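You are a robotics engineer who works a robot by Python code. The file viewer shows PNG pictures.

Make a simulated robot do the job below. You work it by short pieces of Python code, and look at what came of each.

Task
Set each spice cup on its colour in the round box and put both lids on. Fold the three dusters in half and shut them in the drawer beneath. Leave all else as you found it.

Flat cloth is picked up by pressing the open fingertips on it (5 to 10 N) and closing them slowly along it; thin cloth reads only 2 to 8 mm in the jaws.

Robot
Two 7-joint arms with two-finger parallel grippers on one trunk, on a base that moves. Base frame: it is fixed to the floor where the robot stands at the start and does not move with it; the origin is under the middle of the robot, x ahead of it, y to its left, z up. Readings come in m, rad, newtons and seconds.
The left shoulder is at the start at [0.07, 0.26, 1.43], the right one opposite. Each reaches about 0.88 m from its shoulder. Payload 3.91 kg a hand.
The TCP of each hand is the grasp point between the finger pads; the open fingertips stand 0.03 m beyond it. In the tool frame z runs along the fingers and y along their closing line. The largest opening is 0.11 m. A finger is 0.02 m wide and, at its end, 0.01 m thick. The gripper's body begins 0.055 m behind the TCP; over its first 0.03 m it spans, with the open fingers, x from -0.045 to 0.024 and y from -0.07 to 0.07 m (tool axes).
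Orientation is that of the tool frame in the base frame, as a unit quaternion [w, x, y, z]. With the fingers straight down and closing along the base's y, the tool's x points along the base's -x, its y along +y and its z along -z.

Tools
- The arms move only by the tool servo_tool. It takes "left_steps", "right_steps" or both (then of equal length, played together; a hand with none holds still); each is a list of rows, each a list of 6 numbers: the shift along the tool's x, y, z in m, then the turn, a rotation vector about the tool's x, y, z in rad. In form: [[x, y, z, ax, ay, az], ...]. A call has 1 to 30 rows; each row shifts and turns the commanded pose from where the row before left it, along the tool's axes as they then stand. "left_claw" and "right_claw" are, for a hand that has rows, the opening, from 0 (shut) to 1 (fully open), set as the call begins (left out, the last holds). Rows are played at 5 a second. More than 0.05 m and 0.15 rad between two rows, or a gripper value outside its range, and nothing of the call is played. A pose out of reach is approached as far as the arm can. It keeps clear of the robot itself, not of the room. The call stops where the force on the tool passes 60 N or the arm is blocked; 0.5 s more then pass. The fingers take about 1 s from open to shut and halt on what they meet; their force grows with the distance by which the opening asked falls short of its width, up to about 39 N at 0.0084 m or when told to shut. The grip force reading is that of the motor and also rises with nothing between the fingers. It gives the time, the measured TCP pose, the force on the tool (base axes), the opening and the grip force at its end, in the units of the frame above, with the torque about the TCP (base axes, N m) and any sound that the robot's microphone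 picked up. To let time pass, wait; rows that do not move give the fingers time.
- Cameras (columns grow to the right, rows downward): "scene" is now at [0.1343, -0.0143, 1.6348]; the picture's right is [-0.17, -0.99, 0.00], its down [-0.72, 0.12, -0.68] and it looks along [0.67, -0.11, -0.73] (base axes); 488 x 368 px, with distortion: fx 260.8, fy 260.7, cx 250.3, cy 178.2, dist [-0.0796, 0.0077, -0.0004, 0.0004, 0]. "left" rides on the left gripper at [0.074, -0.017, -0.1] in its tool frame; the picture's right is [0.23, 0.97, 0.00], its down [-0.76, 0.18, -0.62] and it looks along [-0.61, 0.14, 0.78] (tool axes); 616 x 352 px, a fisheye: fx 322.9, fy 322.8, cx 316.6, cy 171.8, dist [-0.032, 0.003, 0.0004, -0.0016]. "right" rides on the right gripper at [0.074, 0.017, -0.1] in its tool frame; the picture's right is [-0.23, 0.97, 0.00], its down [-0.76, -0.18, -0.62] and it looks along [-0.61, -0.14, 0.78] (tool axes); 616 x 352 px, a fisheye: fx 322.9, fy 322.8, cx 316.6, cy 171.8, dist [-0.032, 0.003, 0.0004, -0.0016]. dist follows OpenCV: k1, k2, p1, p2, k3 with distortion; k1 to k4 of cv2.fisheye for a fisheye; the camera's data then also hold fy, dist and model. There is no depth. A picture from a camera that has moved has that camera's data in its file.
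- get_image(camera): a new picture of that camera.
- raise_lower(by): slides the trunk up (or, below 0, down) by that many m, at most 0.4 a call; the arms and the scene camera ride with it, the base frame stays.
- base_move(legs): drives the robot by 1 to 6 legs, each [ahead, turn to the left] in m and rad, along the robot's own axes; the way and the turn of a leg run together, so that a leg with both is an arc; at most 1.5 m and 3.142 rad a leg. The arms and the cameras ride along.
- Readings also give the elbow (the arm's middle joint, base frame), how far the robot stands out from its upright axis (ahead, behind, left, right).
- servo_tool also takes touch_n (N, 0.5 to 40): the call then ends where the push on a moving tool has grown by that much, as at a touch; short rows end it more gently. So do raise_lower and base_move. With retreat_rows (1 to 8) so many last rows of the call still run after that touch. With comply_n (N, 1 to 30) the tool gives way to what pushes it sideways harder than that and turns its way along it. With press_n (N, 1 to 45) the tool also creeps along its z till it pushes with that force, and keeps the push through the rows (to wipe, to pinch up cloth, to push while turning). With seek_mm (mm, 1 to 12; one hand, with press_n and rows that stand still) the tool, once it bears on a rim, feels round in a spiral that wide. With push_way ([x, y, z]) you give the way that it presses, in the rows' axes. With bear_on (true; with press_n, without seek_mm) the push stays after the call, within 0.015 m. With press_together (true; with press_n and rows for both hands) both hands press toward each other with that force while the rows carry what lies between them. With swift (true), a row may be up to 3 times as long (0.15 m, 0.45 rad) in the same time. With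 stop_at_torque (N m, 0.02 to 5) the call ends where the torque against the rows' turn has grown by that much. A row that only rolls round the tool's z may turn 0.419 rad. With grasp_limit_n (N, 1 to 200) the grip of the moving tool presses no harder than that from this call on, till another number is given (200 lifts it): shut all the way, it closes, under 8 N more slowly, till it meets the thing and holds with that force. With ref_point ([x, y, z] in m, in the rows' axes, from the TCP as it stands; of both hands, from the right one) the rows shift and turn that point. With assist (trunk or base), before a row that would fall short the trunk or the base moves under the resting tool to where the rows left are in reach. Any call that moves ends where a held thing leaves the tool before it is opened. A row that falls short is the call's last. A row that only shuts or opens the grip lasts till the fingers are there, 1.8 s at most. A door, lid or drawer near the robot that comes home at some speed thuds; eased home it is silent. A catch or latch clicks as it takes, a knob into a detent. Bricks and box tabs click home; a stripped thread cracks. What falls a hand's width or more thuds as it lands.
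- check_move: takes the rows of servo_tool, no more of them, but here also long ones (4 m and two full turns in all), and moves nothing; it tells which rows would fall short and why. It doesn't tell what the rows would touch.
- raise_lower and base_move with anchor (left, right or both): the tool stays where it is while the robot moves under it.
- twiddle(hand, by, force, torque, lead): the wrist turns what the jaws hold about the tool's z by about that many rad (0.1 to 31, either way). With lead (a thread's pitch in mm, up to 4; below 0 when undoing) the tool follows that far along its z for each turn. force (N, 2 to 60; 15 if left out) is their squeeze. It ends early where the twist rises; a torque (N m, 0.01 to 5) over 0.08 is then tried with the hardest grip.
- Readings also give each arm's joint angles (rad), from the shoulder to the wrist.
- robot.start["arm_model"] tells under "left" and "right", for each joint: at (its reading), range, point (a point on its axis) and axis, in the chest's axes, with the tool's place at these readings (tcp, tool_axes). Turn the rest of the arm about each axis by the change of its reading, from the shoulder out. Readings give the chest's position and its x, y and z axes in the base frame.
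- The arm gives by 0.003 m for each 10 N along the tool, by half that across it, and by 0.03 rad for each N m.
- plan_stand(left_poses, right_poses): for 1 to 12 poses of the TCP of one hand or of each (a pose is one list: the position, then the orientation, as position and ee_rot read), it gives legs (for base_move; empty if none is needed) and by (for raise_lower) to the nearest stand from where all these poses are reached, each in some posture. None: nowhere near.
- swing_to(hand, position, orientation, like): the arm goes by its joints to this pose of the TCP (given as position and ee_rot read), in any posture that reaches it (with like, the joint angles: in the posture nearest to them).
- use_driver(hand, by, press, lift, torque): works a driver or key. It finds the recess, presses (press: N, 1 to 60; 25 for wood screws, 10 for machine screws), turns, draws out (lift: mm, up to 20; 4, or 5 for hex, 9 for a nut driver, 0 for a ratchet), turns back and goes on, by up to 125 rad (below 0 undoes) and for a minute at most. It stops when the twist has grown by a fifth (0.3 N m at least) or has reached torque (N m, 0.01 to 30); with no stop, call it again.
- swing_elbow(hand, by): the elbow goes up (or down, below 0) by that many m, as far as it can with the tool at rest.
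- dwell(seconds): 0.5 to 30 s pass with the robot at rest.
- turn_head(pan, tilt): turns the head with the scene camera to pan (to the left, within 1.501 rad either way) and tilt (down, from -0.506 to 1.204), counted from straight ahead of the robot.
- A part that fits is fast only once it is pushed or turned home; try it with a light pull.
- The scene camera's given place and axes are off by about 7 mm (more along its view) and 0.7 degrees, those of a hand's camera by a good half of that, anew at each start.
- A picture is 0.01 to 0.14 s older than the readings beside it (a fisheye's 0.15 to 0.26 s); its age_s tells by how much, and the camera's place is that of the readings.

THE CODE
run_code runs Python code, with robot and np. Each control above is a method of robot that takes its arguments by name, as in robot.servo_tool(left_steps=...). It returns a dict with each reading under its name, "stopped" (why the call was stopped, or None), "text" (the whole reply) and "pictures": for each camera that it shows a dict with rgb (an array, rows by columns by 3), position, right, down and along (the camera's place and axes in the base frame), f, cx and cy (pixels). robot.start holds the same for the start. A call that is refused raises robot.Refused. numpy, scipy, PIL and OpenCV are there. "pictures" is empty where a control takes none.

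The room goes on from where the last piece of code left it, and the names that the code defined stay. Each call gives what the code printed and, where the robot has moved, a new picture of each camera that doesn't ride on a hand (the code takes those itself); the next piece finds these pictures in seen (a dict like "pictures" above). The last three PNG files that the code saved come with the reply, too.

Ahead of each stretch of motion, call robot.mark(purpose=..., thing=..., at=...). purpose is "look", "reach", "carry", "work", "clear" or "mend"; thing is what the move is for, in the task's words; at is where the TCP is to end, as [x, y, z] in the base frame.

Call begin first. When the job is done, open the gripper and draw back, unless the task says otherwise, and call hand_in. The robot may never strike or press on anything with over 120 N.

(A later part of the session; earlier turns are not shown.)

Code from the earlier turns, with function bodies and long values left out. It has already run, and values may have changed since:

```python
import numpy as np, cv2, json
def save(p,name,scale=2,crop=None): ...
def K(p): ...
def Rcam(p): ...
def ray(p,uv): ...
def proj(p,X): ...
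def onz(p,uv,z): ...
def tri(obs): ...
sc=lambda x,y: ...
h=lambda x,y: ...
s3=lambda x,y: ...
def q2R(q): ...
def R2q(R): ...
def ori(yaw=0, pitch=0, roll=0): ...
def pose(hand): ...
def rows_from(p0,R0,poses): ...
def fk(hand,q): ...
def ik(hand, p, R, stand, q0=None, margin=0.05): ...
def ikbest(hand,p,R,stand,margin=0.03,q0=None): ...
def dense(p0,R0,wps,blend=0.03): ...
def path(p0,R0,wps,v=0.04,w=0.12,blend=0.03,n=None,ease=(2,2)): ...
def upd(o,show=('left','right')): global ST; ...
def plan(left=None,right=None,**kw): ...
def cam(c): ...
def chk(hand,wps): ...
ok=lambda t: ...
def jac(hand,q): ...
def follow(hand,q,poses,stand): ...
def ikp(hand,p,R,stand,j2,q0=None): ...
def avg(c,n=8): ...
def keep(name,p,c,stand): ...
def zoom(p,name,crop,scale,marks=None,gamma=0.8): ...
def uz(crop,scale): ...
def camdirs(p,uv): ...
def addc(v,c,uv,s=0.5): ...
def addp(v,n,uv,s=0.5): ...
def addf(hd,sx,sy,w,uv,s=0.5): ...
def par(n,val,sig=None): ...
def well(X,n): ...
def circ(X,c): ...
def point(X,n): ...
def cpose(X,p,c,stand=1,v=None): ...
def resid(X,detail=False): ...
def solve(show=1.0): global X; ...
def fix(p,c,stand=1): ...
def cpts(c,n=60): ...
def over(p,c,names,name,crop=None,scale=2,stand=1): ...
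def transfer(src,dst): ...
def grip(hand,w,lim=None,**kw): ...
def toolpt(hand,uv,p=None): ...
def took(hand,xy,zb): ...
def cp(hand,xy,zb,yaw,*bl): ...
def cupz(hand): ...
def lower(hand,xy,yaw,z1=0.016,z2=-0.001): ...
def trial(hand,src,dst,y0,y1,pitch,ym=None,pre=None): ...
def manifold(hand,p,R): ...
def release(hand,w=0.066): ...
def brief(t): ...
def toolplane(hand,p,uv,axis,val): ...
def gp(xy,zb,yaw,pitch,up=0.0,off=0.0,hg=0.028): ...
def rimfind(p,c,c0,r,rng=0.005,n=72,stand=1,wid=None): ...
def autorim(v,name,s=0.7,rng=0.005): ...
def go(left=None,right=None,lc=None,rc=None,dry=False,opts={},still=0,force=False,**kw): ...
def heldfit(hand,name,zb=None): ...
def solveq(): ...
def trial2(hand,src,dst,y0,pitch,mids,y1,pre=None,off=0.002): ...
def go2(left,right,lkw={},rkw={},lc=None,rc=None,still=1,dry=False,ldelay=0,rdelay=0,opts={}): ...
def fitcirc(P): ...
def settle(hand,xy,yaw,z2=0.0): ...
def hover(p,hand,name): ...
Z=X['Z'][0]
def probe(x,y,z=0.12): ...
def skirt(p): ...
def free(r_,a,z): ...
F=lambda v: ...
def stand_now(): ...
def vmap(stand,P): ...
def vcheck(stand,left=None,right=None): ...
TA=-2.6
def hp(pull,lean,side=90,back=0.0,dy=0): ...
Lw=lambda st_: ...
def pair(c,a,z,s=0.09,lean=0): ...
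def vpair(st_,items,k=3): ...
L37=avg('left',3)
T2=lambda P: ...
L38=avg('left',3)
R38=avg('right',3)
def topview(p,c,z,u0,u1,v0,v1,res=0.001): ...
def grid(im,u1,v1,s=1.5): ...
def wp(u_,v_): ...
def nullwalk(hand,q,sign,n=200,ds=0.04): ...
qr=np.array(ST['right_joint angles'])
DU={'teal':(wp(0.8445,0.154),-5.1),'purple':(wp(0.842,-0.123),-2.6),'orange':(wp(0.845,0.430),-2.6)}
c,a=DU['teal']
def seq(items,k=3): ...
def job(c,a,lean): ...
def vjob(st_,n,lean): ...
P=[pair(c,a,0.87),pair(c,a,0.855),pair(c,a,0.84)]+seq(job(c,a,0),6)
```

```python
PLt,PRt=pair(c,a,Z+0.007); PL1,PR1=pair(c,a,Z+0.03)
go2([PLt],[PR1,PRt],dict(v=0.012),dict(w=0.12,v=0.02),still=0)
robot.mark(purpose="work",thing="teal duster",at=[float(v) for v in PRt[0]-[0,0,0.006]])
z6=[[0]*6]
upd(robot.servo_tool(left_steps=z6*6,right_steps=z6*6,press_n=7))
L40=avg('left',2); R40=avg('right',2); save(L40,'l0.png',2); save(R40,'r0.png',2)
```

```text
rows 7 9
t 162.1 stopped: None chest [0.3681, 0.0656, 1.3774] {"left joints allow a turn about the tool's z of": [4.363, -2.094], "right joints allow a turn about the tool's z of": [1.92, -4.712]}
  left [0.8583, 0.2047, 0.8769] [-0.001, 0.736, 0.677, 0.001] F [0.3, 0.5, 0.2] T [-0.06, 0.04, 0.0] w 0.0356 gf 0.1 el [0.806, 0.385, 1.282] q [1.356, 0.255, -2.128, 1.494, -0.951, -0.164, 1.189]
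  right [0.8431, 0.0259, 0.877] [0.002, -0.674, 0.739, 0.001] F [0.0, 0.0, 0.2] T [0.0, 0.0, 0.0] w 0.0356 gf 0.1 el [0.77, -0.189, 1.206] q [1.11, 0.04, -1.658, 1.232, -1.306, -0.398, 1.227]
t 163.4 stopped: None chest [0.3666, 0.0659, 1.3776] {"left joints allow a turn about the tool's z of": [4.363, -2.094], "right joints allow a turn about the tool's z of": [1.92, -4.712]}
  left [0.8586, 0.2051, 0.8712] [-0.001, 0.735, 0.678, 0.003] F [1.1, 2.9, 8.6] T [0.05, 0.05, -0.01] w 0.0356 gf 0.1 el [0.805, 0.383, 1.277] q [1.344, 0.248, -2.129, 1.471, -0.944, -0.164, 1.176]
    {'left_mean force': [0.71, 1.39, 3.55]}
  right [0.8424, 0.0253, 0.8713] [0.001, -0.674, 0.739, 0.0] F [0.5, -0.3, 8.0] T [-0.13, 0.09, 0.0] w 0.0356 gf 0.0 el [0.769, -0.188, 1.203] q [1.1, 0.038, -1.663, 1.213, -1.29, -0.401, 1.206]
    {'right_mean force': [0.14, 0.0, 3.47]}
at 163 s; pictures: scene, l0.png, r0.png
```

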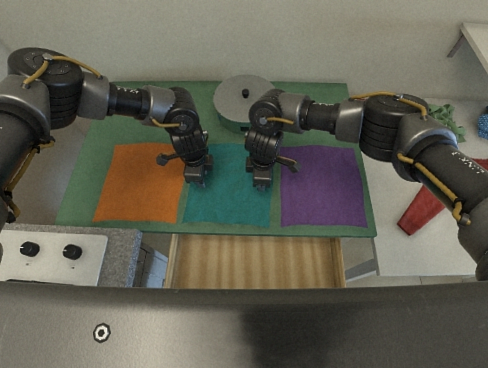

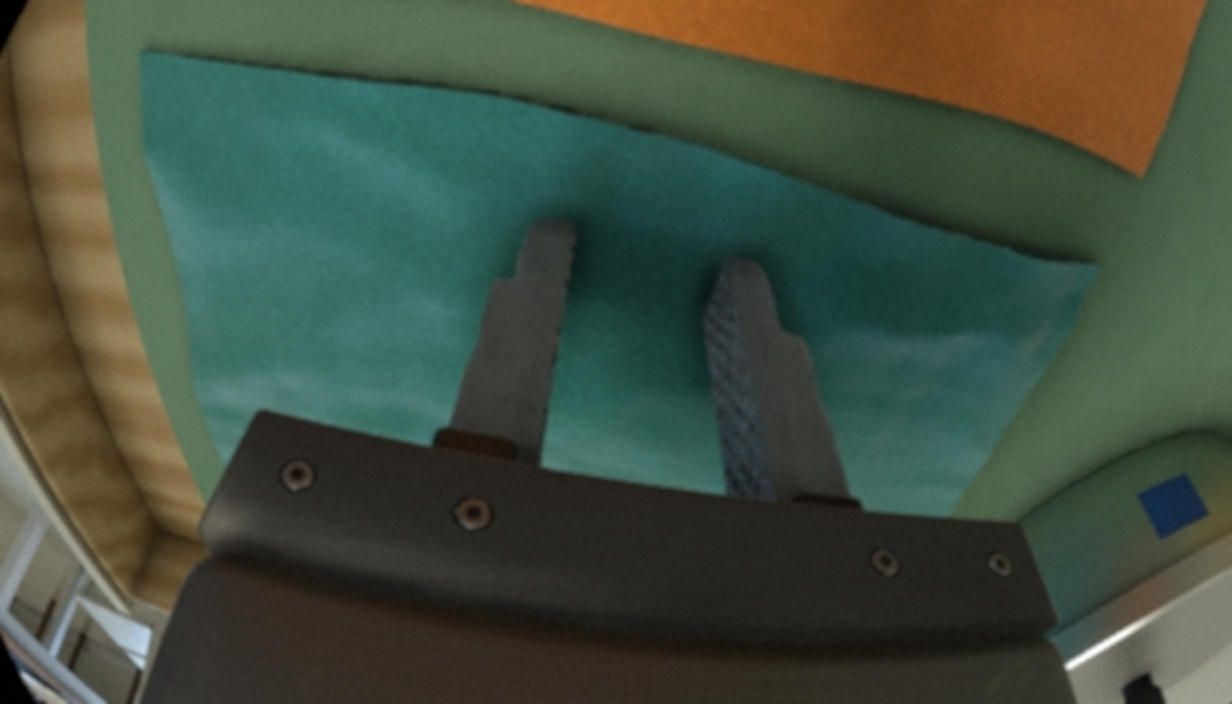

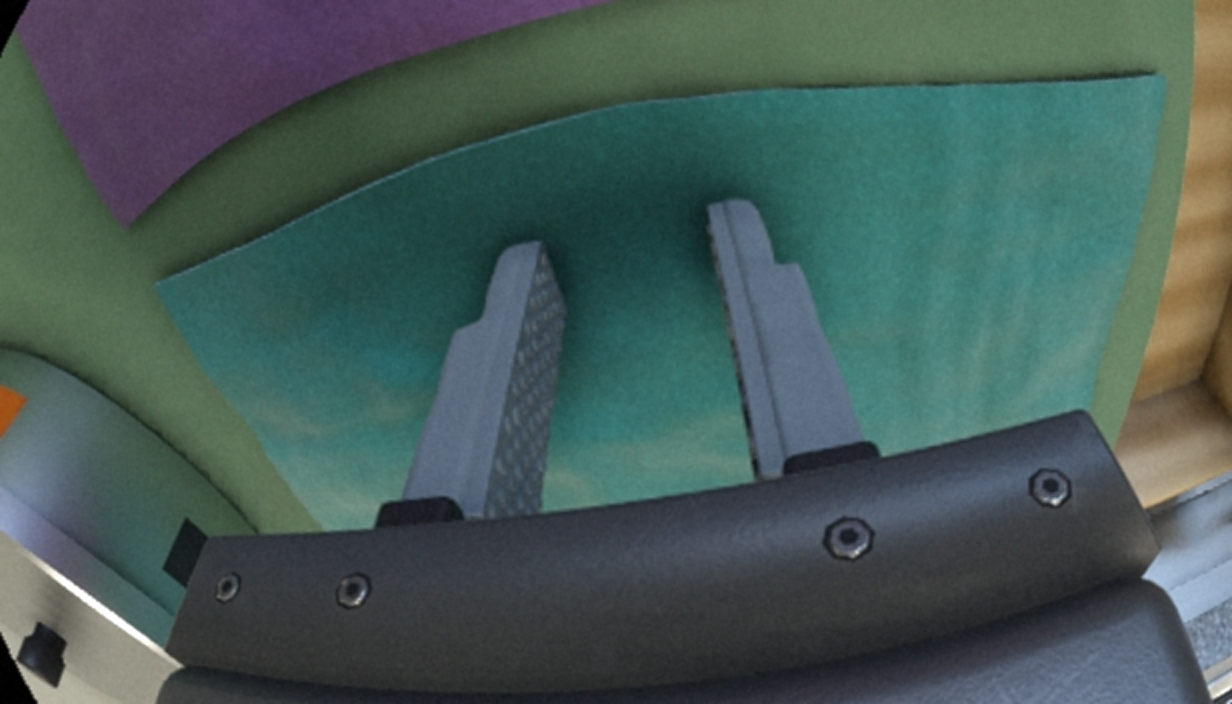

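```python
upd(robot.servo_tool(left_steps=z6*9,right_steps=z6*9,press_n=7,left_claw=0,right_claw=0,grasp_limit_n=25))
L41=avg('left',2); R41=avg('right',2); save(L41,'l0.png',2); save(R41,'r0.png',2); zoom(avg('scene',3),'s0.png',(150,120,320,250),6)
```

```text
t 170.3 stopped: None chest [0.3664, 0.0657, 1.3774] {"left joints allow a turn about the tool's z of": [4.363, -2.094], "right joints allow a turn about the tool's z of": [1.92, -4.712]}
  left [0.8576, 0.2049, 0.8712] [0.0, 0.739, 0.674, 0.0] F [-0.6, 0.9, 5.2] T [-0.02, 0.05, 0.0] w 0.0006 gf 1.5 el [0.8051, 0.385, 1.277] q [1.34, 0.253, -2.124, 1.475, -0.944, -0.166, 1.162]
    {'left_mean force': [-1.1, 0.83, 7.03]}
  right [0.8421, 0.0259, 0.8713] [0.001, -0.674, 0.739, -0.001] F [0.2, 0.1, 7.9] T [-0.12, -0.01, -0.01] w 0.0022 gf 24.5 el [0.7681, -0.186, 1.203] q [1.1, 0.035, -1.663, 1.21, -1.293, -0.403, 1.21]
    {'right_mean force': [0.35, 0.18, 6.87]}
at 170 s; pictures: scene, l0.png, r0.png, s0.png
```

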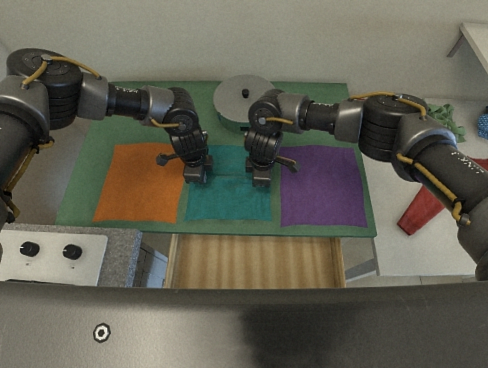

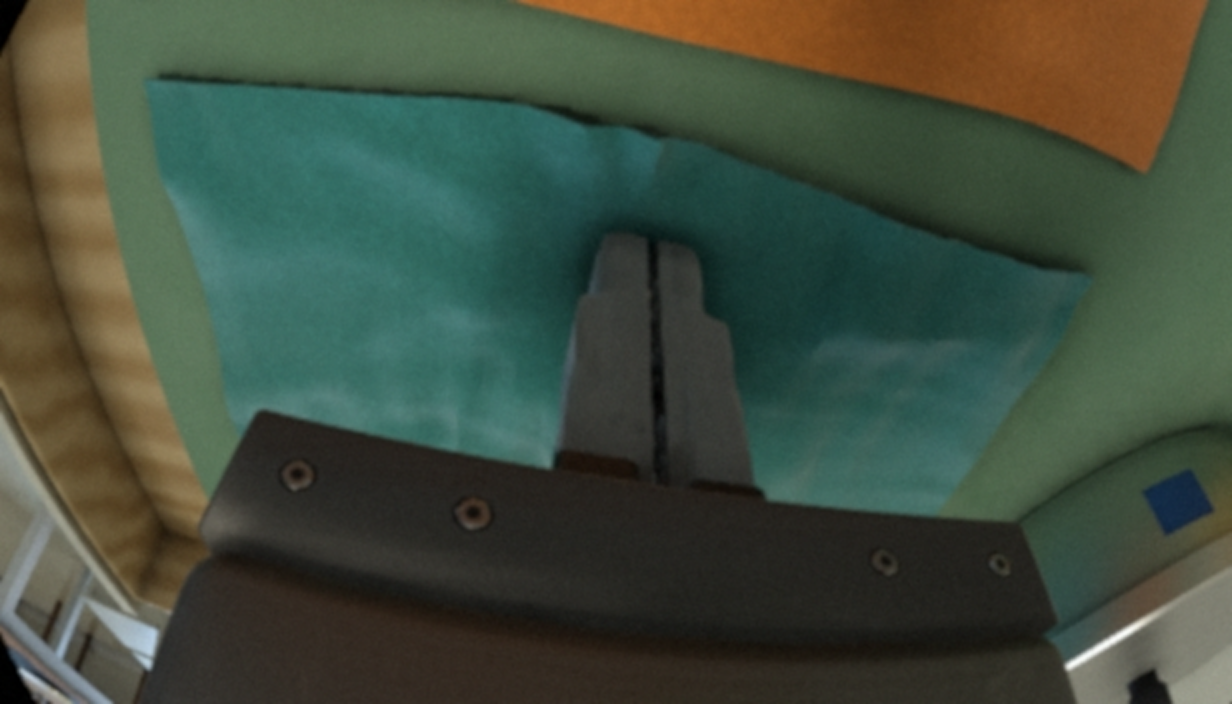

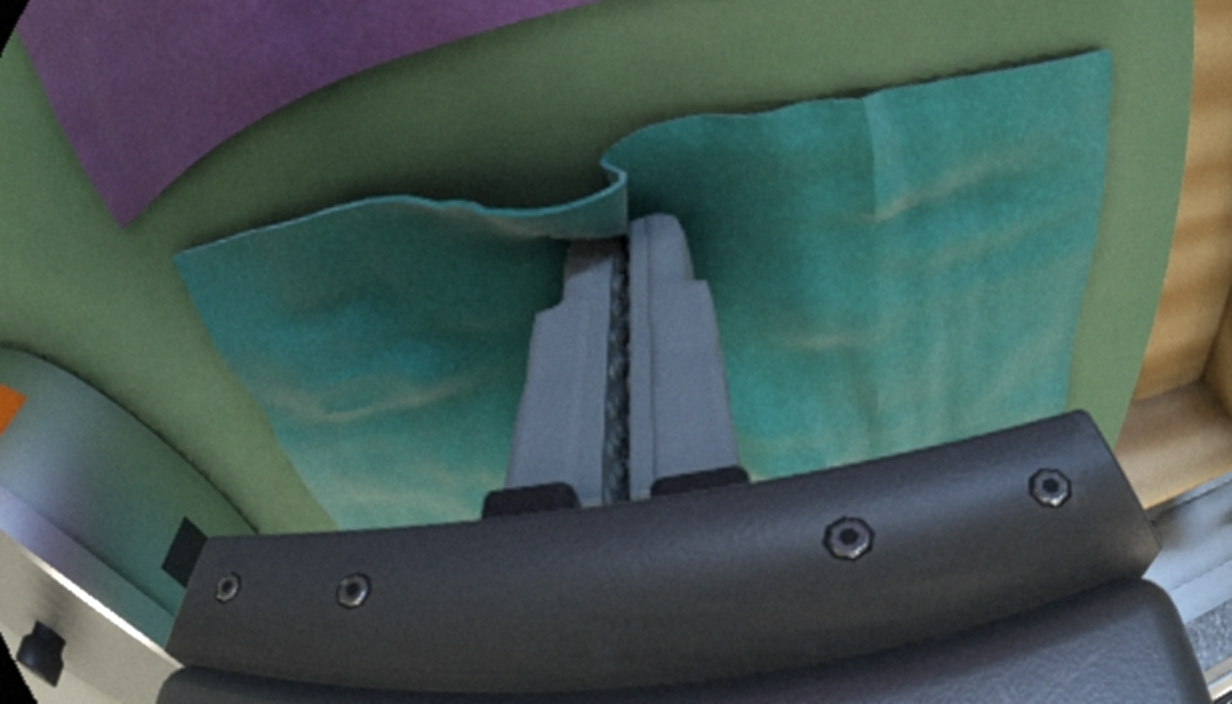

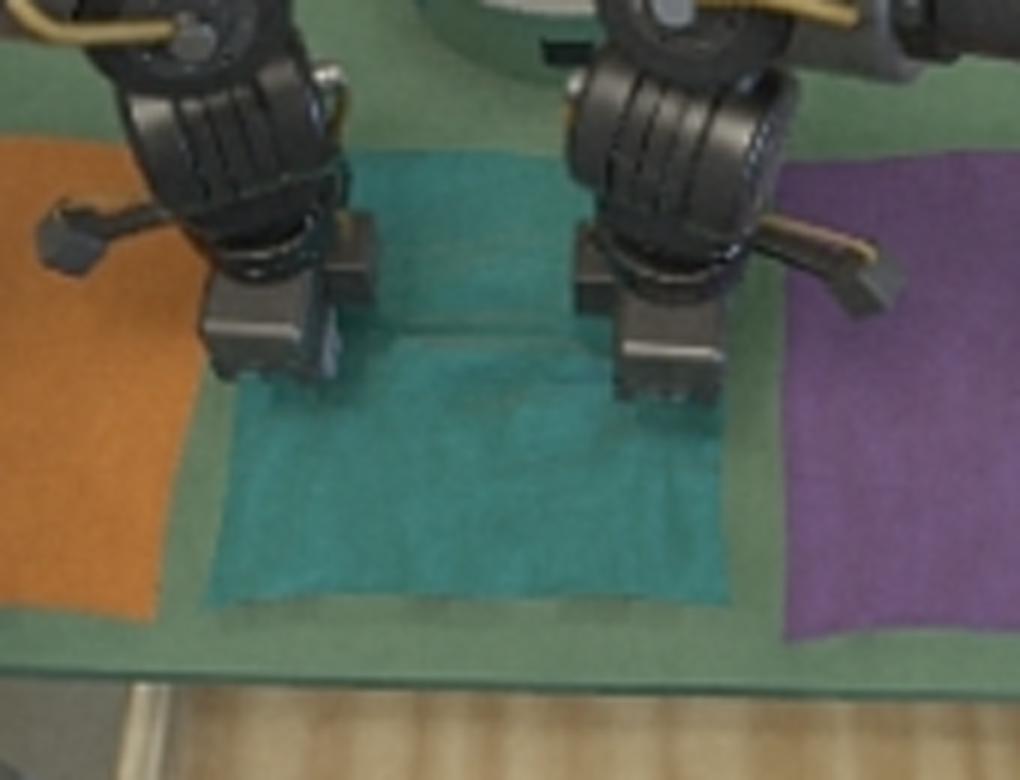

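```python
qL_=fix(L41,'left'); E=T2(onz(qL_,[h(147,80),h(1092,275),h(665,138),h(170,195),h(1055,355)],Z+0.002)); print(E, T2(pose('left')[0]))
p,R=pose('left'); pt=np.r_[wp(0.8485,0.240),0]
robot.mark(purpose="mend",thing="teal duster",at=[float(pt[0]),float(pt[1]),0.871])
go(left=[(p+[0,0,0.016],R)],v=0.012,ease=(0,0))
go(left=[(pt+[0,0,Z+0.045],R,0.002),(pt+[0,0,Z+0.036],R)],n=4,lc=0.05,ease=(0,0))
upd(robot.servo_tool(left_steps=z6*6,press_n=9),['left'])
upd(robot.servo_tool(left_steps=z6*4,press_n=9,left_claw=0,grasp_limit_n=25))
L42=avg('left',2); save(L42,'l0.png',2)
```

```text
[[0.7122 0.284  0.8418]
 [0.9775 0.2733 0.8418]
 [0.8462 0.2798 0.8418]
 [0.7154 0.2502 0.8418]
 [0.9816 0.2432 0.8418]] [[0.8474 0.2436 0.8712]]
t 171.1 stopped: None chest [0.367, 0.0657, 1.3774] {"left joints allow a turn about the tool's z of": [4.363, -2.094]}
  left [0.8578, 0.2046, 0.8854] [0.001, 0.739, 0.674, 0.001] F [0.5, -0.1, 0.4] T [0.01, 0.08, 0.0] w 0.0004 gf 0.1 el [0.807, 0.389, 1.286] q [1.367, 0.265, -2.108, 1.517, -0.969, -0.168, 1.185]
t 172.2 stopped: None chest [0.3671, 0.0657, 1.3774] {"left joints allow a turn about the tool's z of": [4.363, -2.094]}
  left [0.8583, 0.2012, 0.8752] [-0.001, 0.739, 0.674, -0.001] F [0.3, 0.1, 0.8] T [0.0, 0.04, 0.0] w 0.0496 gf 0.1 el [0.805, 0.384, 1.278] q [1.344, 0.25, -2.112, 1.48, -0.958, -0.164, 1.169]
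t 173.7 stopped: None chest [0.3664, 0.0657, 1.3774] {"left joints allow a turn about the tool's z of": [4.363, -2.094]}
  left [0.8585, 0.2012, 0.8711] [0.0, 0.739, 0.674, 0.0] F [0.4, 1.6, 8.1] T [-0.01, 0.09, -0.02] w 0.0498 gf 0.3 el [0.805, 0.382, 1.275] q [1.335, 0.246, -2.114, 1.464, -0.953, -0.166, 1.159]
    {'left_mean force': [-0.82, 1.13, 6.23]}
t 176.6 stopped: None chest [0.3661, 0.0654, 1.3774] {"left joints allow a turn about the tool's z of": [4.363, -2.094]}
  left [0.8586, 0.2008, 0.8711] [-0.001, 0.739, 0.674, 0.0] F [-2.5, 0.2, 9.7] T [-0.03, 0.1, 0.0] w 0.0022 gf 24.0 el [0.805, 0.381, 1.274] q [1.333, 0.244, -2.11, 1.461, -0.956, -0.164, 1.157]
    {'left_mean force': [-1.84, 0.24, 9.15]}
  right [0.8421, 0.0259, 0.8713] [0.002, -0.674, 0.739, -0.001] F [0.9, 0.4, 6.8] T [-0.1, -0.02, -0.01] w 0.0022 gf 23.7 el [0.768, -0.186, 1.203] q [1.1, 0.035, -1.663, 1.21, -1.292, -0.403, 1.208]
    {'right_mean force': [0.69, 0.41, 6.6]}
at 177 s; pictures: scene, l0.png
```

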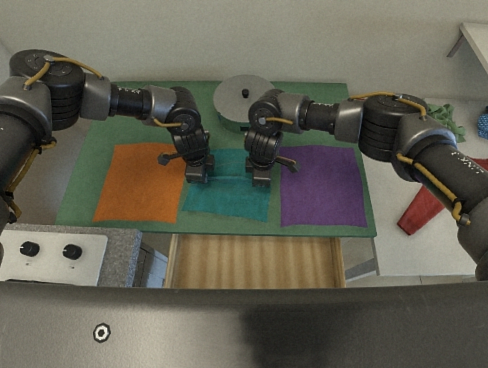

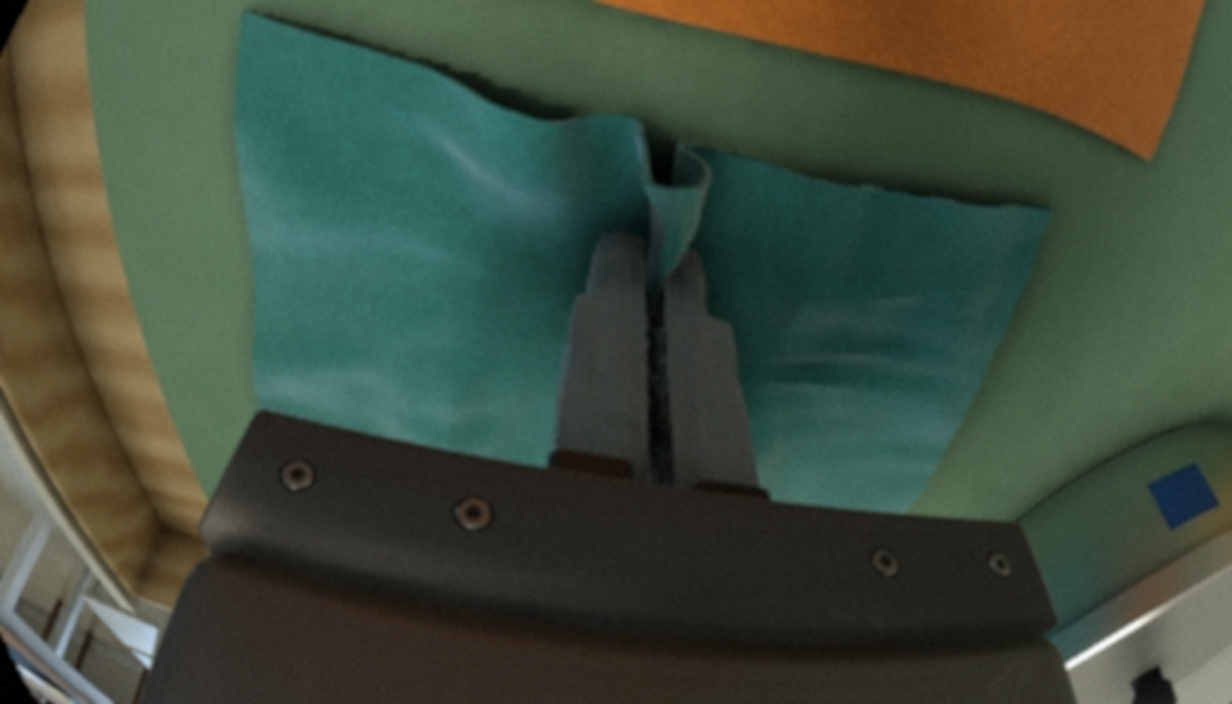

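```python
PAIR={}
def pair_took():
    (pl,Rl),(pr,Rr)=pose('left'),pose('right'); d=pl-pr
    PAIR['s']=np.linalg.norm(d[:2])/2; PAIR['a']=np.degrees(np.arctan2(d[1],d[0]))-90; PAIR['c']=(pl+pr)[:2]/2; print(PAIR)
def both(items,dry=False,still=0,lc=None,rc=None,opts={},**kw):
    Lw=[];Rw=[]
    for it in items:
        c_,a_,z_=it[:3]; lean=it[3] if len(it)>3 else 0; bl=it[4:5]
        A,B_=pair(c_,a_,z_,PAIR['s'],lean); Lw.append((*A,*bl)); Rw.append((*B_,*bl))
    return go(left=Lw,right=Rw,dry=dry,still=still,lc=lc,rc=rc,opts=opts,**kw)
pair_took(); c0,a0=PAIR['c'],PAIR['a']
robot.mark(purpose="work",thing="teal duster",at=[float(c0[0]-0.03),float(c0[1]-0.09),1.0])
both([(c0,a0,0.90),(c0+[-0.03,-0.005],a0+1,0.972)],v=0.02,ease=(2,2),still=2)
def look(n=2):
    global Sx,Lx,Rx
    Sx=avg('scene',4); Lx=avg('left',n); Rx=avg('right',n); save(Lx,'l0.png',2); save(Rx,'r0.png',2); zoom(Sx,'s0.png',(110,100,380,295),4.5)
look()
```

```text
{'s': np.float64(0.08783828891776069), 'a': np.float64(-5.389311759973438), 'c': array([0.8503, 0.1134])}
t 179.1 stopped: None chest [0.3681, 0.0657, 1.3744] {"left joints allow a turn about the tool's z of": [4.538, -1.571], "right joints allow a turn about the tool's z of": [1.396, -4.887]}
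  left [0.8281, 0.1968, 0.9987] [-0.001, 0.733, 0.681, -0.001] F [0.7, -0.5, 0.0] T [-0.02, 0.11, -0.01] w 0.0022 gf 23.5 el [0.814, 0.409, 1.361] q [1.569, 0.325, -1.997, 1.873, -1.162, -0.12, 1.473]
    {'left_mean force': [0.41, -0.39, 0.09]}
  right [0.8145, 0.02, 0.9987] [0.0, -0.679, 0.734, 0.002] F [-0.1, 0.8, 0.1] T [-0.01, -0.02, -0.02] w 0.0022 gf 24.4 el [0.81, -0.2, 1.347] q [1.525, 0.065, -1.92, 1.719, -1.223, -0.093, 1.698]
    {'right_mean force': [-0.11, 0.82, 0.15]}
at 179 s; pictures: scene, l0.png, r0.png, s0.png
```

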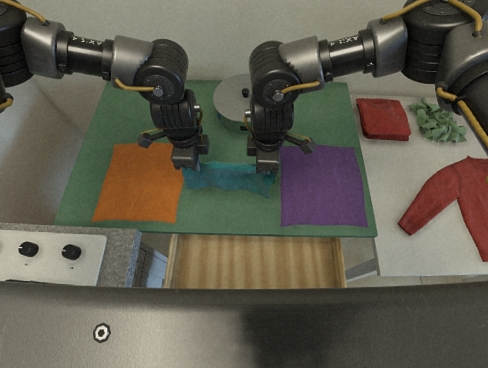

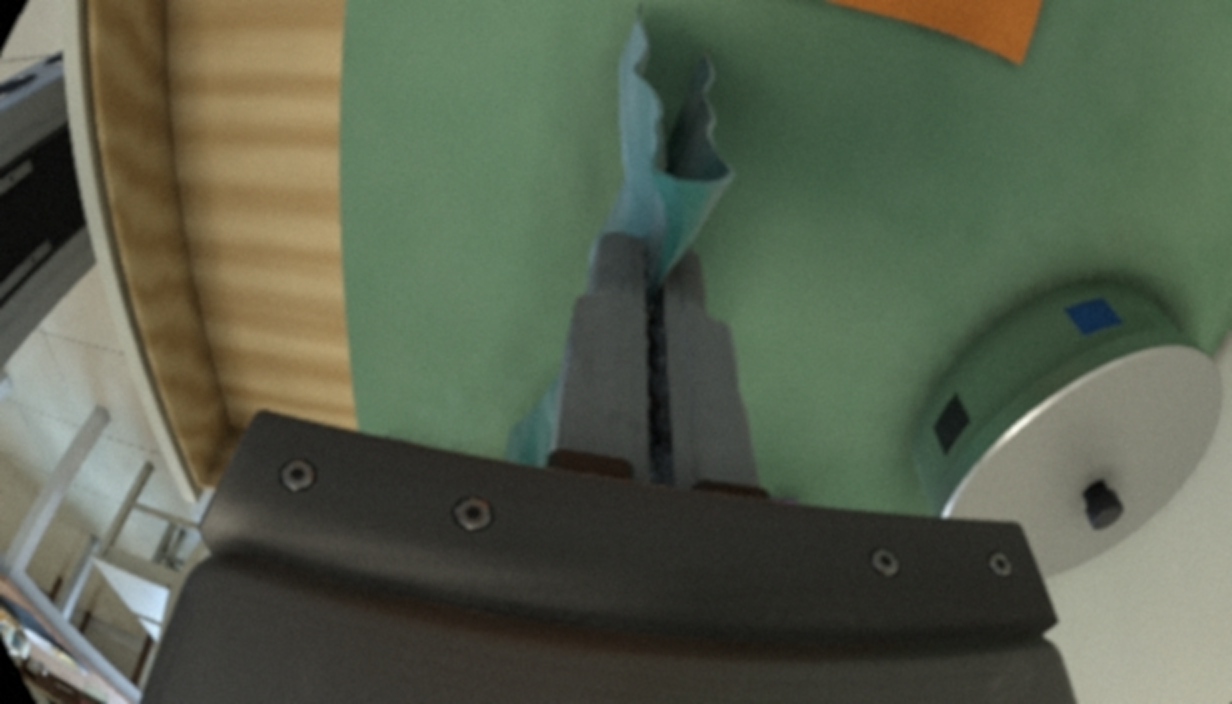

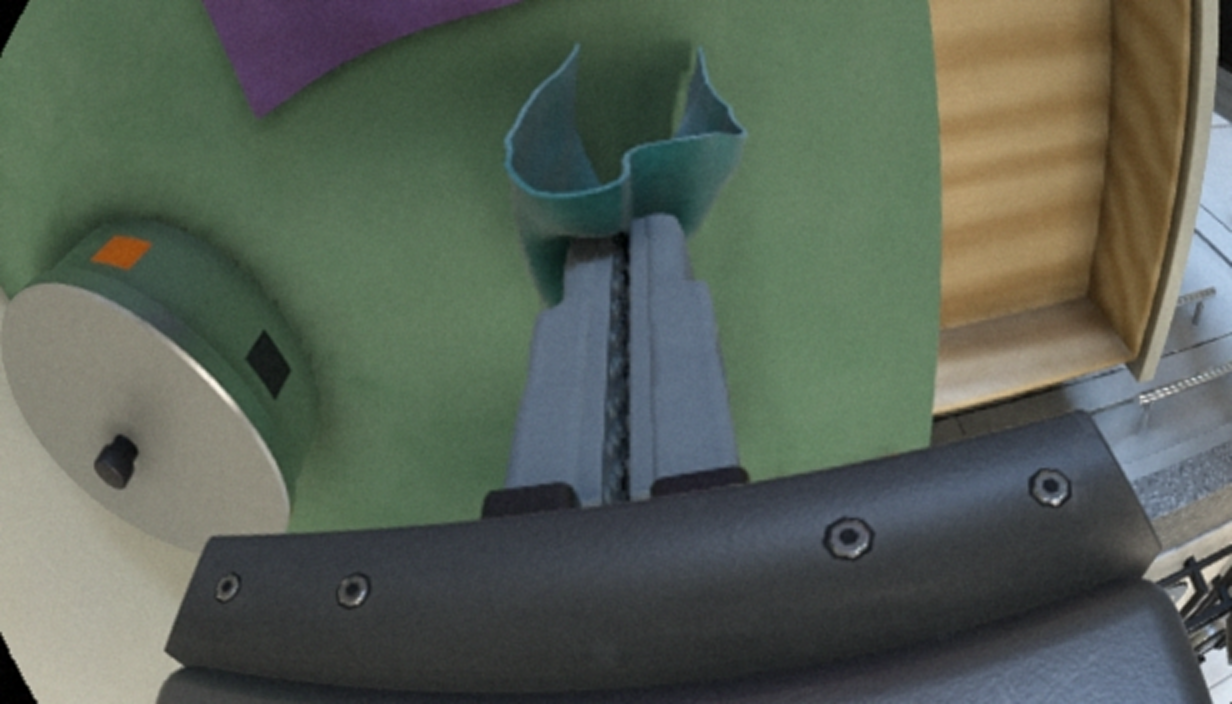

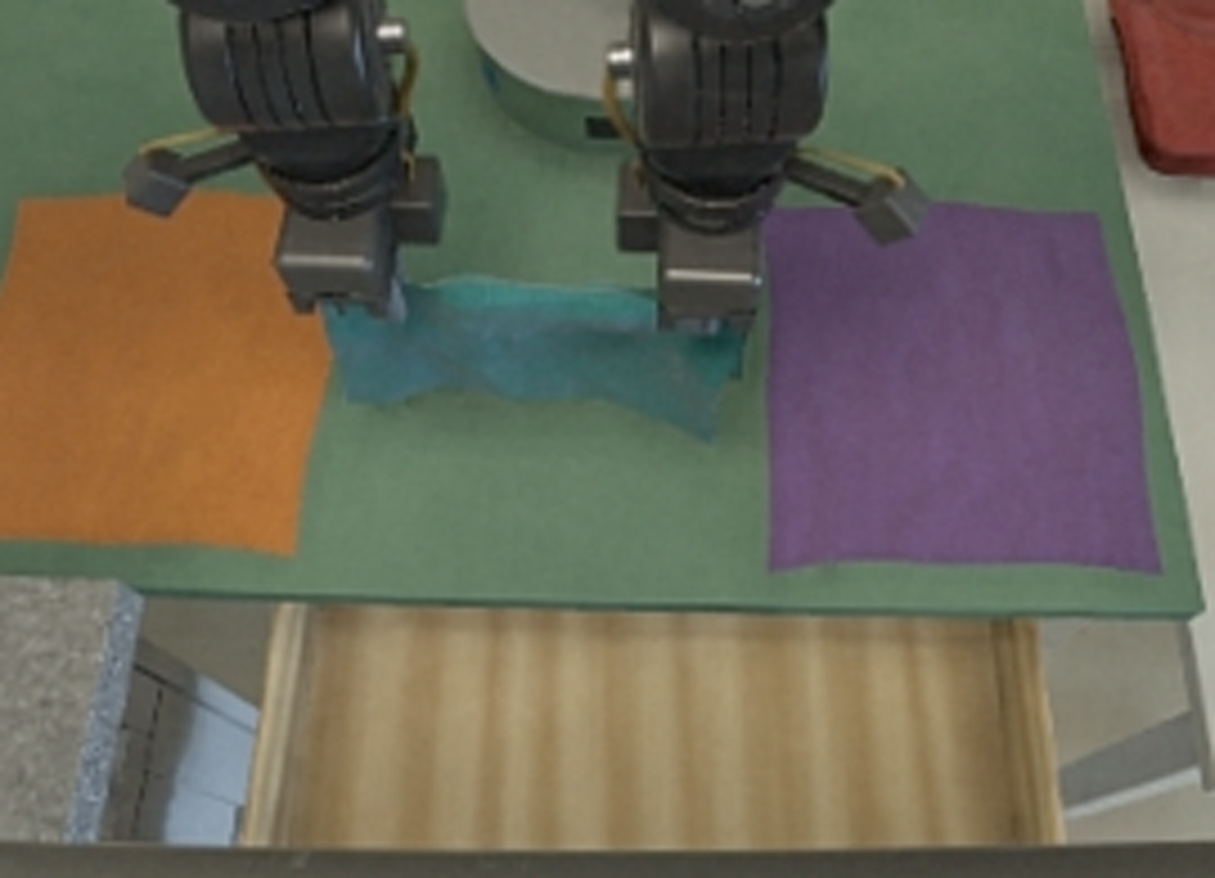

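```python
def line_uz(obs):
    A=[];b=[]
    for q,uv in obs:
        d=T2(ray(q,uv))[0]; o_=T2(q['position'])[0]; n=np.array([-d[2],d[0]]); n/=np.linalg.norm(n); A.append(n); b.append(n@o_[[0,2]])
    s=np.linalg.lstsq(np.array(A),np.array(b),rcond=None)[0]; return s,np.array(A)@s-b
fl=lambda p:fix(p,'left'); fr=lambda p:fix(p,'right')
print('floor/front',line_uz([(fl(L37),h(297,100)),(fl(L38),h(97,150)),(fl(Lx),h(170,100)),(fr(R38),h(1190,150)),(fr(Rx),h(1111,100))]))
print('inner top',line_uz([(fl(L37),h(233,100)),(fl(Lx),h(100,100)),(fr(Rx),h(1188,100))]))
print('corner',T2(tri([(fr(R38),h(1148,331)),(fr(Rx),h(1090,298)),(fr(R41),h(1200,383))])[0]))
for nm,q,uv in (('near L',fl(Lx),(640,15)),('far L',fl(Lx),(708,57)),('near R',fr(Rx),(698,48)),('far R',fr(Rx),(577,45))): print(nm,T2(onz(q,h(*uv),0.845)))
print(T2(pose('left')[0]),T2(pose('right')[0]))
```

```text
floor/front (array([0.4867, 0.7261]), array([-0.0002, -0.002 ,  0.0005,  0.0014,  0.0004]))
inner top (array([0.49  , 0.8098]), array([ 0.0001, -0.0023,  0.0022]))
corner [[0.4827 0.3231 0.7222]]
near L [[0.8091 0.2773 0.845 ]]
far L [[0.8391 0.266  0.845 ]]
near R [[0.7831 0.0411 0.845 ]]
far R [[0.8277 0.028  0.845 ]]
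[[0.8183 0.2342 0.9987]] [[0.8128 0.0569 0.9987]]
at 179 s; pictures: none, as the robot has not moved
```

```python
VC=0.077
robot.mark(purpose="carry",thing="teal duster",at=[float(v) for v in pair(wp(0.522,VC),TA,0.742,PAIR['s'])[1][0]])
both([(wp(0.63,VC),TA,0.98,0,0.03),(wp(0.637,VC),TA,0.93),(wp(0.652,VC),TA,0.875)],v=0.028,ease=(3,3),still=2)
look()
```

```text
t 182.5 stopped: None chest [0.3678, 0.0655, 1.3774] {"left joints allow a turn about the tool's z of": [5.061, -1.047], "right joints allow a turn about the tool's z of": [1.047, -5.061]}
  left [0.6593, 0.1346, 0.9044] [0.0, 0.724, 0.69, -0.001] F [0.1, 0.4, 0.1] T [-0.06, 0.01, -0.01] w 0.0022 gf 23.8 el [0.804, 0.302, 1.258] q [1.297, 0.033, -2.155, 2.058, -1.155, -0.513, 1.974]
    {'left_mean force': [0.47, 0.1, 0.0]}
  right [0.6507, -0.0409, 0.9045] [-0.001, -0.692, 0.722, -0.001] F [-0.3, 0.6, 0.2] T [-0.08, -0.03, -0.02] w 0.0022 gf 24.4 el [0.792, -0.209, 1.259] q [1.3, 0.079, -2.185, 2.11, -1.145, -0.55, 2.018]
    {'right_mean force': [0.18, 0.84, 0.11]}
at 183 s; pictures: scene, l0.png, r0.png, s0.png
```

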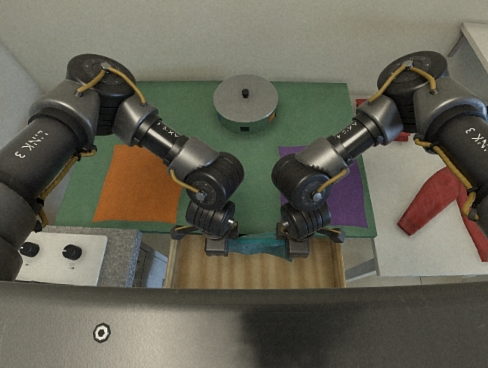

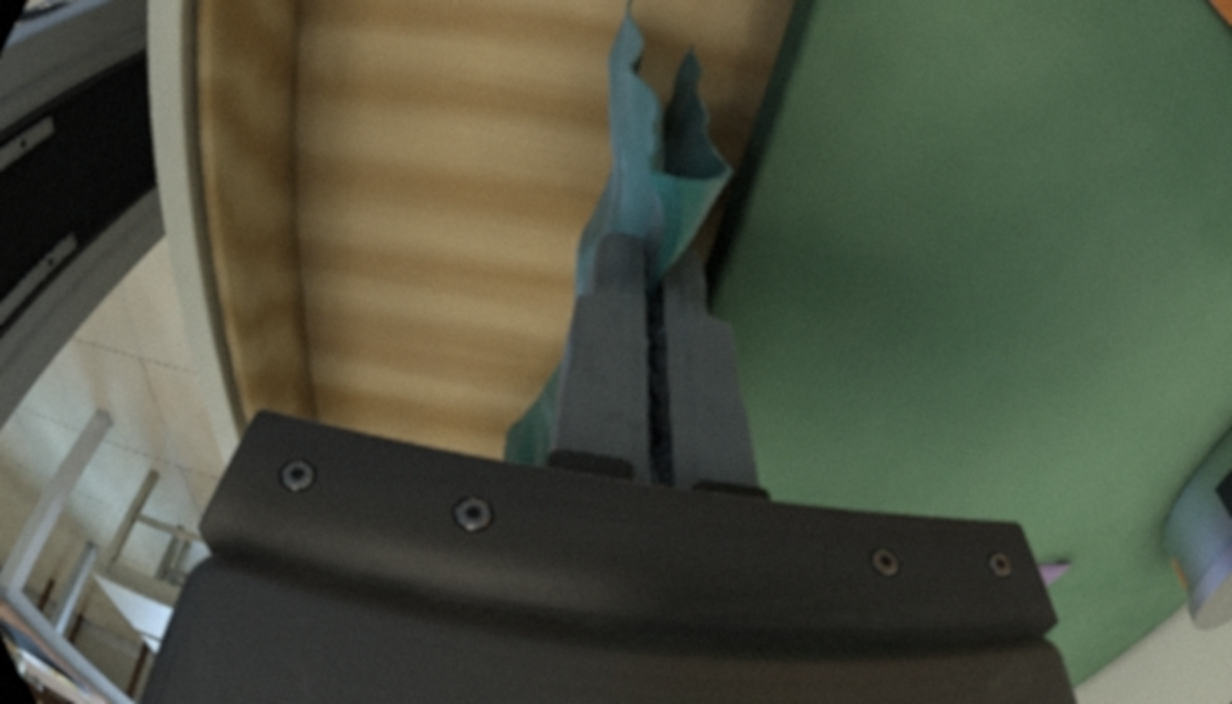

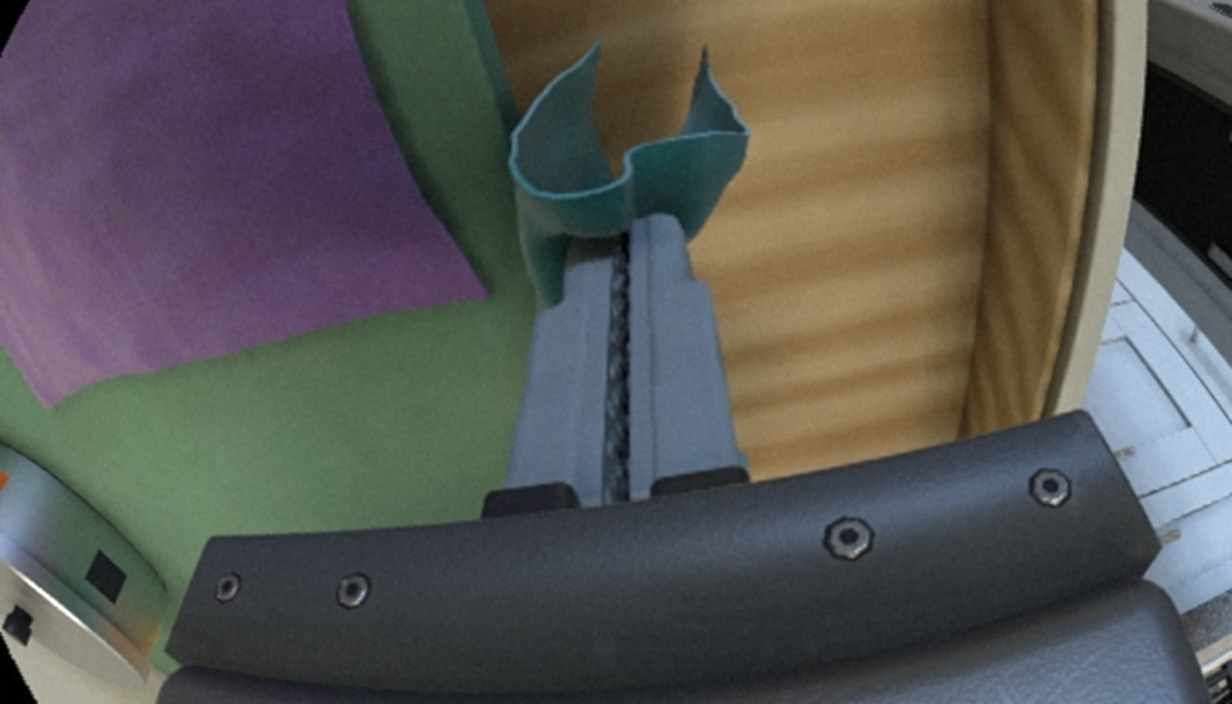

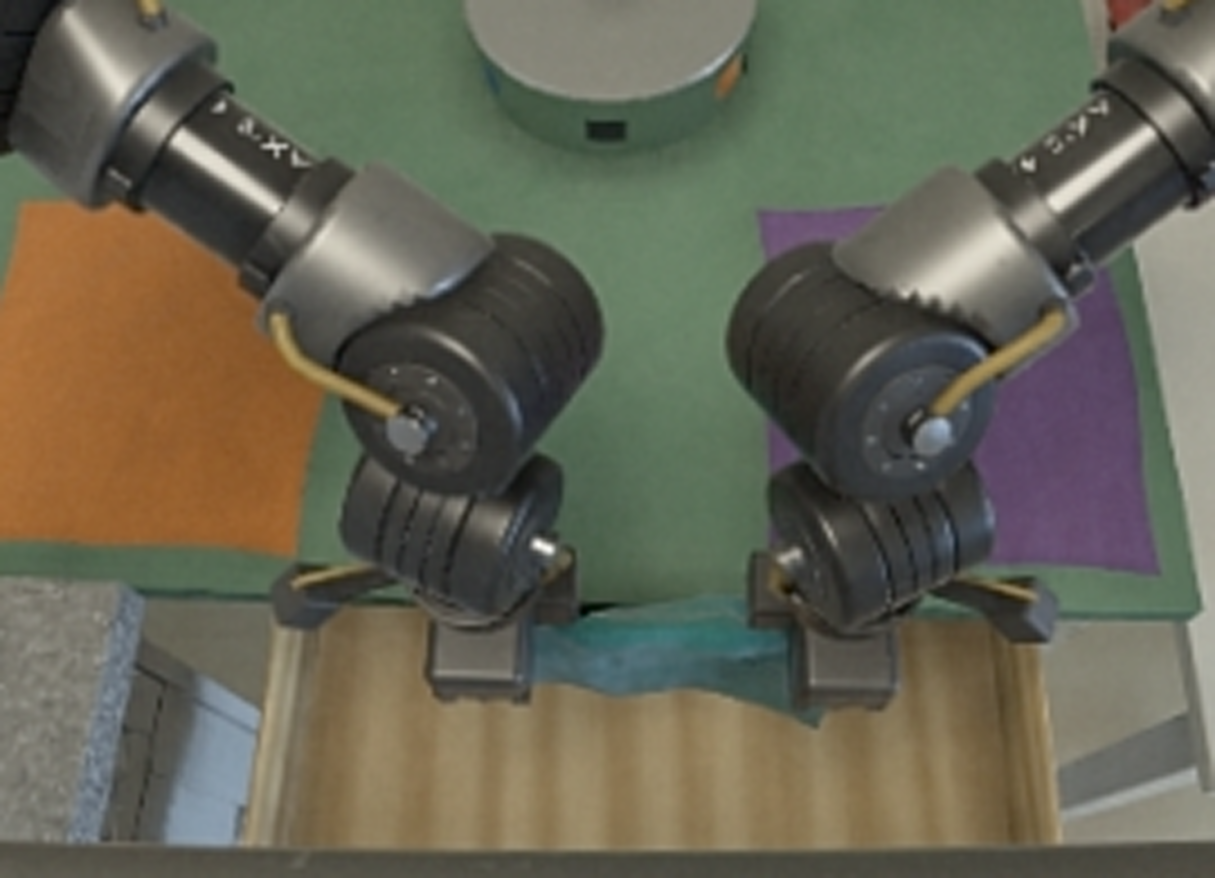

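```python
import inspect
look()
print(pose('left')[0],pose('right')[0],PAIR)
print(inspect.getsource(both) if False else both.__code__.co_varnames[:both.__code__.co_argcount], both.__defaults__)
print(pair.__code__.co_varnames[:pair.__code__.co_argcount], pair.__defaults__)
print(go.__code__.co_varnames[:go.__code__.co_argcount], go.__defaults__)
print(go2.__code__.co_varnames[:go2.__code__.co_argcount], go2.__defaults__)
print(stand_now())
```

```text
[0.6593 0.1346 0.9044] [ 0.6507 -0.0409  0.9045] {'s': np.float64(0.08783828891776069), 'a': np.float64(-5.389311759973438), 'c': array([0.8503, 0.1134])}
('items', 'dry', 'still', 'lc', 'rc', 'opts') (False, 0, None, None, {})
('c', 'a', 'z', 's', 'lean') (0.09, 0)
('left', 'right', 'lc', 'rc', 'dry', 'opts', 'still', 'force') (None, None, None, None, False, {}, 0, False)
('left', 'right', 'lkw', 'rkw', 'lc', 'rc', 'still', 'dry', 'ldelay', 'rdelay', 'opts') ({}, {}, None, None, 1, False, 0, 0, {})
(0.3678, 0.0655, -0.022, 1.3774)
at 184 s; pictures: l0.png, r0.png, s0.png
```

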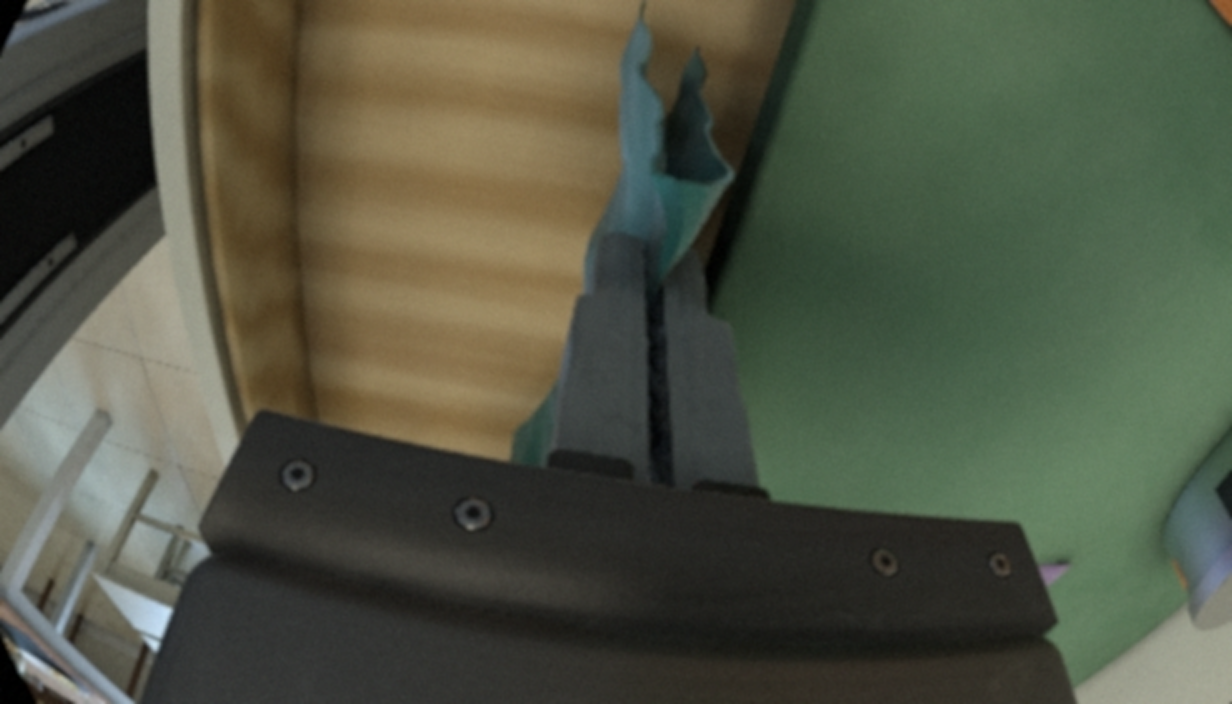

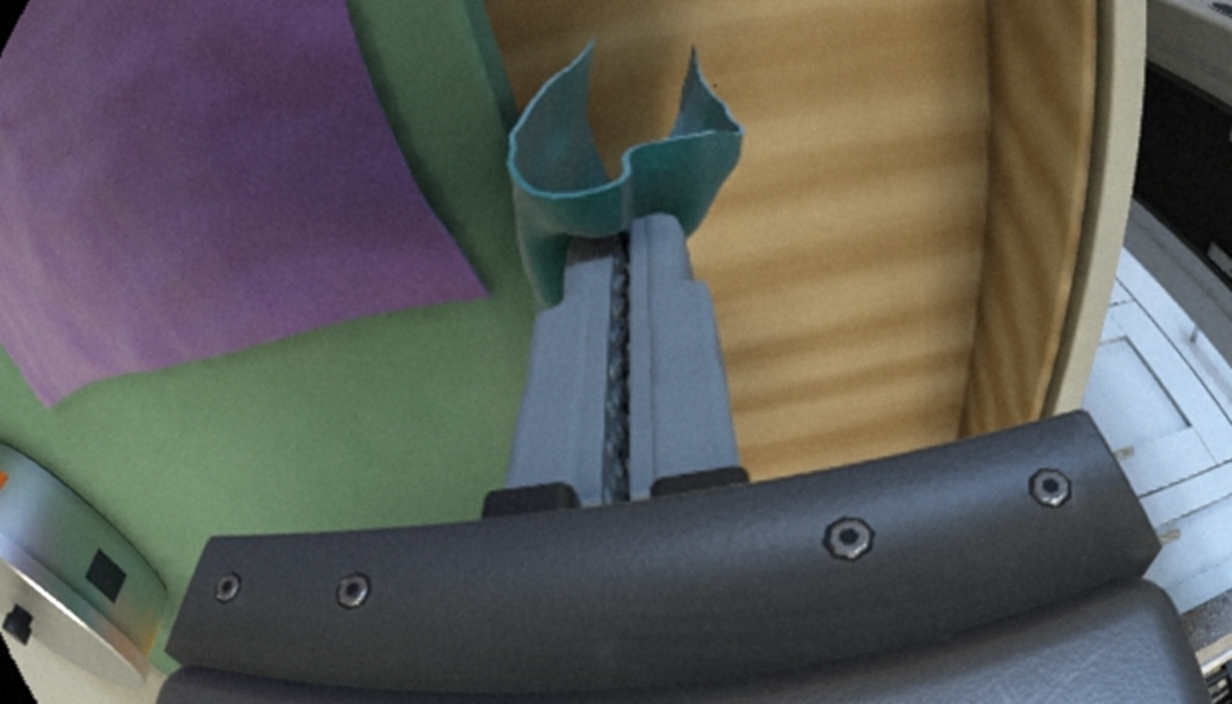

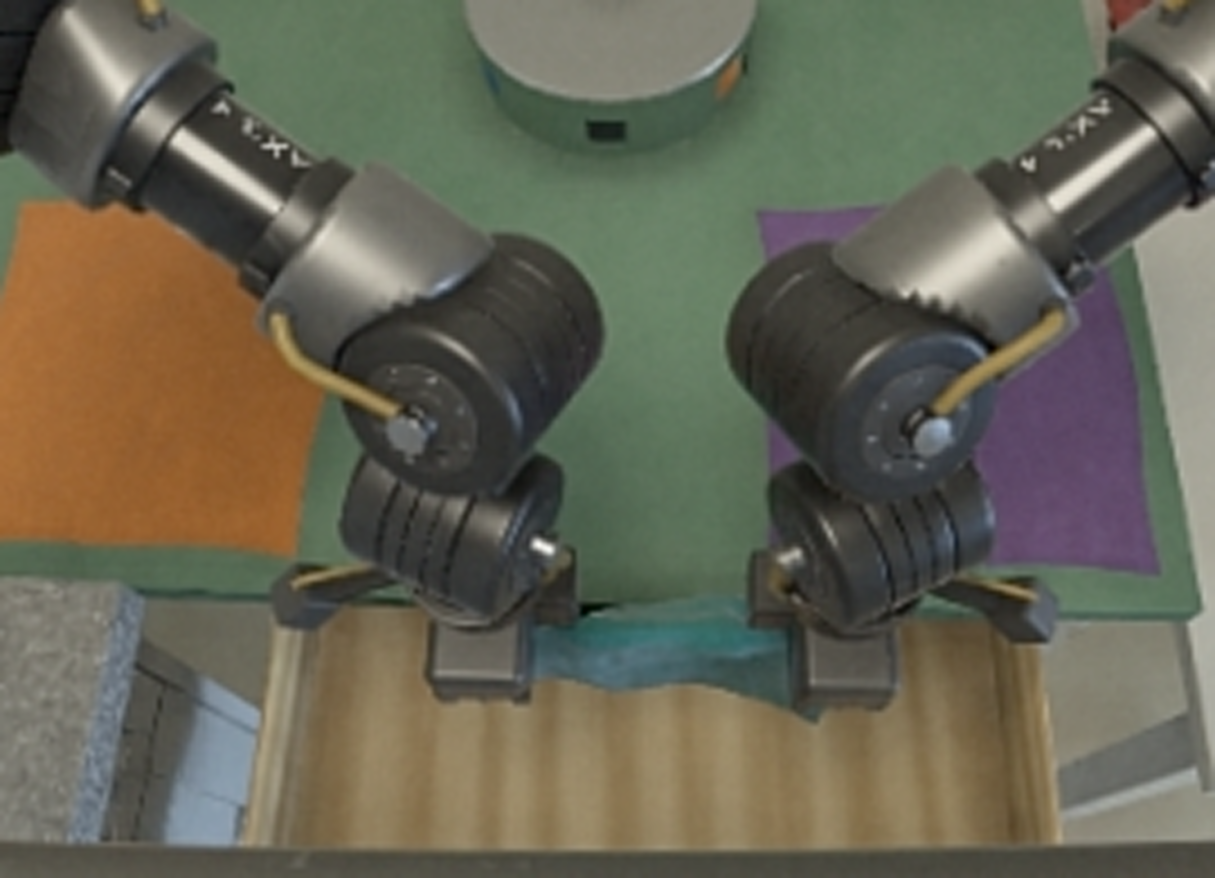

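```python
robot.mark(purpose='carry',thing='teal duster',at=[float(wp(0.522,VC)[0]),float(wp(0.522,VC)[1]),0.772])
o=both([(wp(0.65,VC),TA,0.850),(wp(0.616,VC),TA,0.843),(wp(0.585,VC),TA,0.815)],v=0.02,blend=0.015,still=1)
look()
```

```text
t 186.3 stopped: None chest [0.3682, 0.0659, 1.3783] {"left joints allow a turn about the tool's z of": [5.061, -1.047], "right joints allow a turn about the tool's z of": [1.047, -5.061]}
  left [0.5917, 0.1375, 0.8447] [0.003, 0.721, 0.693, 0.001] F [0.1, 0.1, 0.2] T [-0.01, 0.03, -0.01] w 0.0022 gf 23.9 el [0.769, 0.282, 1.186] q [1.089, -0.026, -2.257, 1.997, -1.148, -0.712, 2.026]
  right [0.5842, -0.0368, 0.8457] [-0.001, -0.692, 0.722, -0.001] F [0.1, 0.0, 0.2] T [0.01, 0.01, -0.02] w 0.0022 gf 23.9 el [0.754, -0.195, 1.178] q [1.065, 0.042, -2.232, 2.037, -1.187, -0.749, 2.04]
at 186 s; pictures: scene, l0.png, r0.png, s0.png
```

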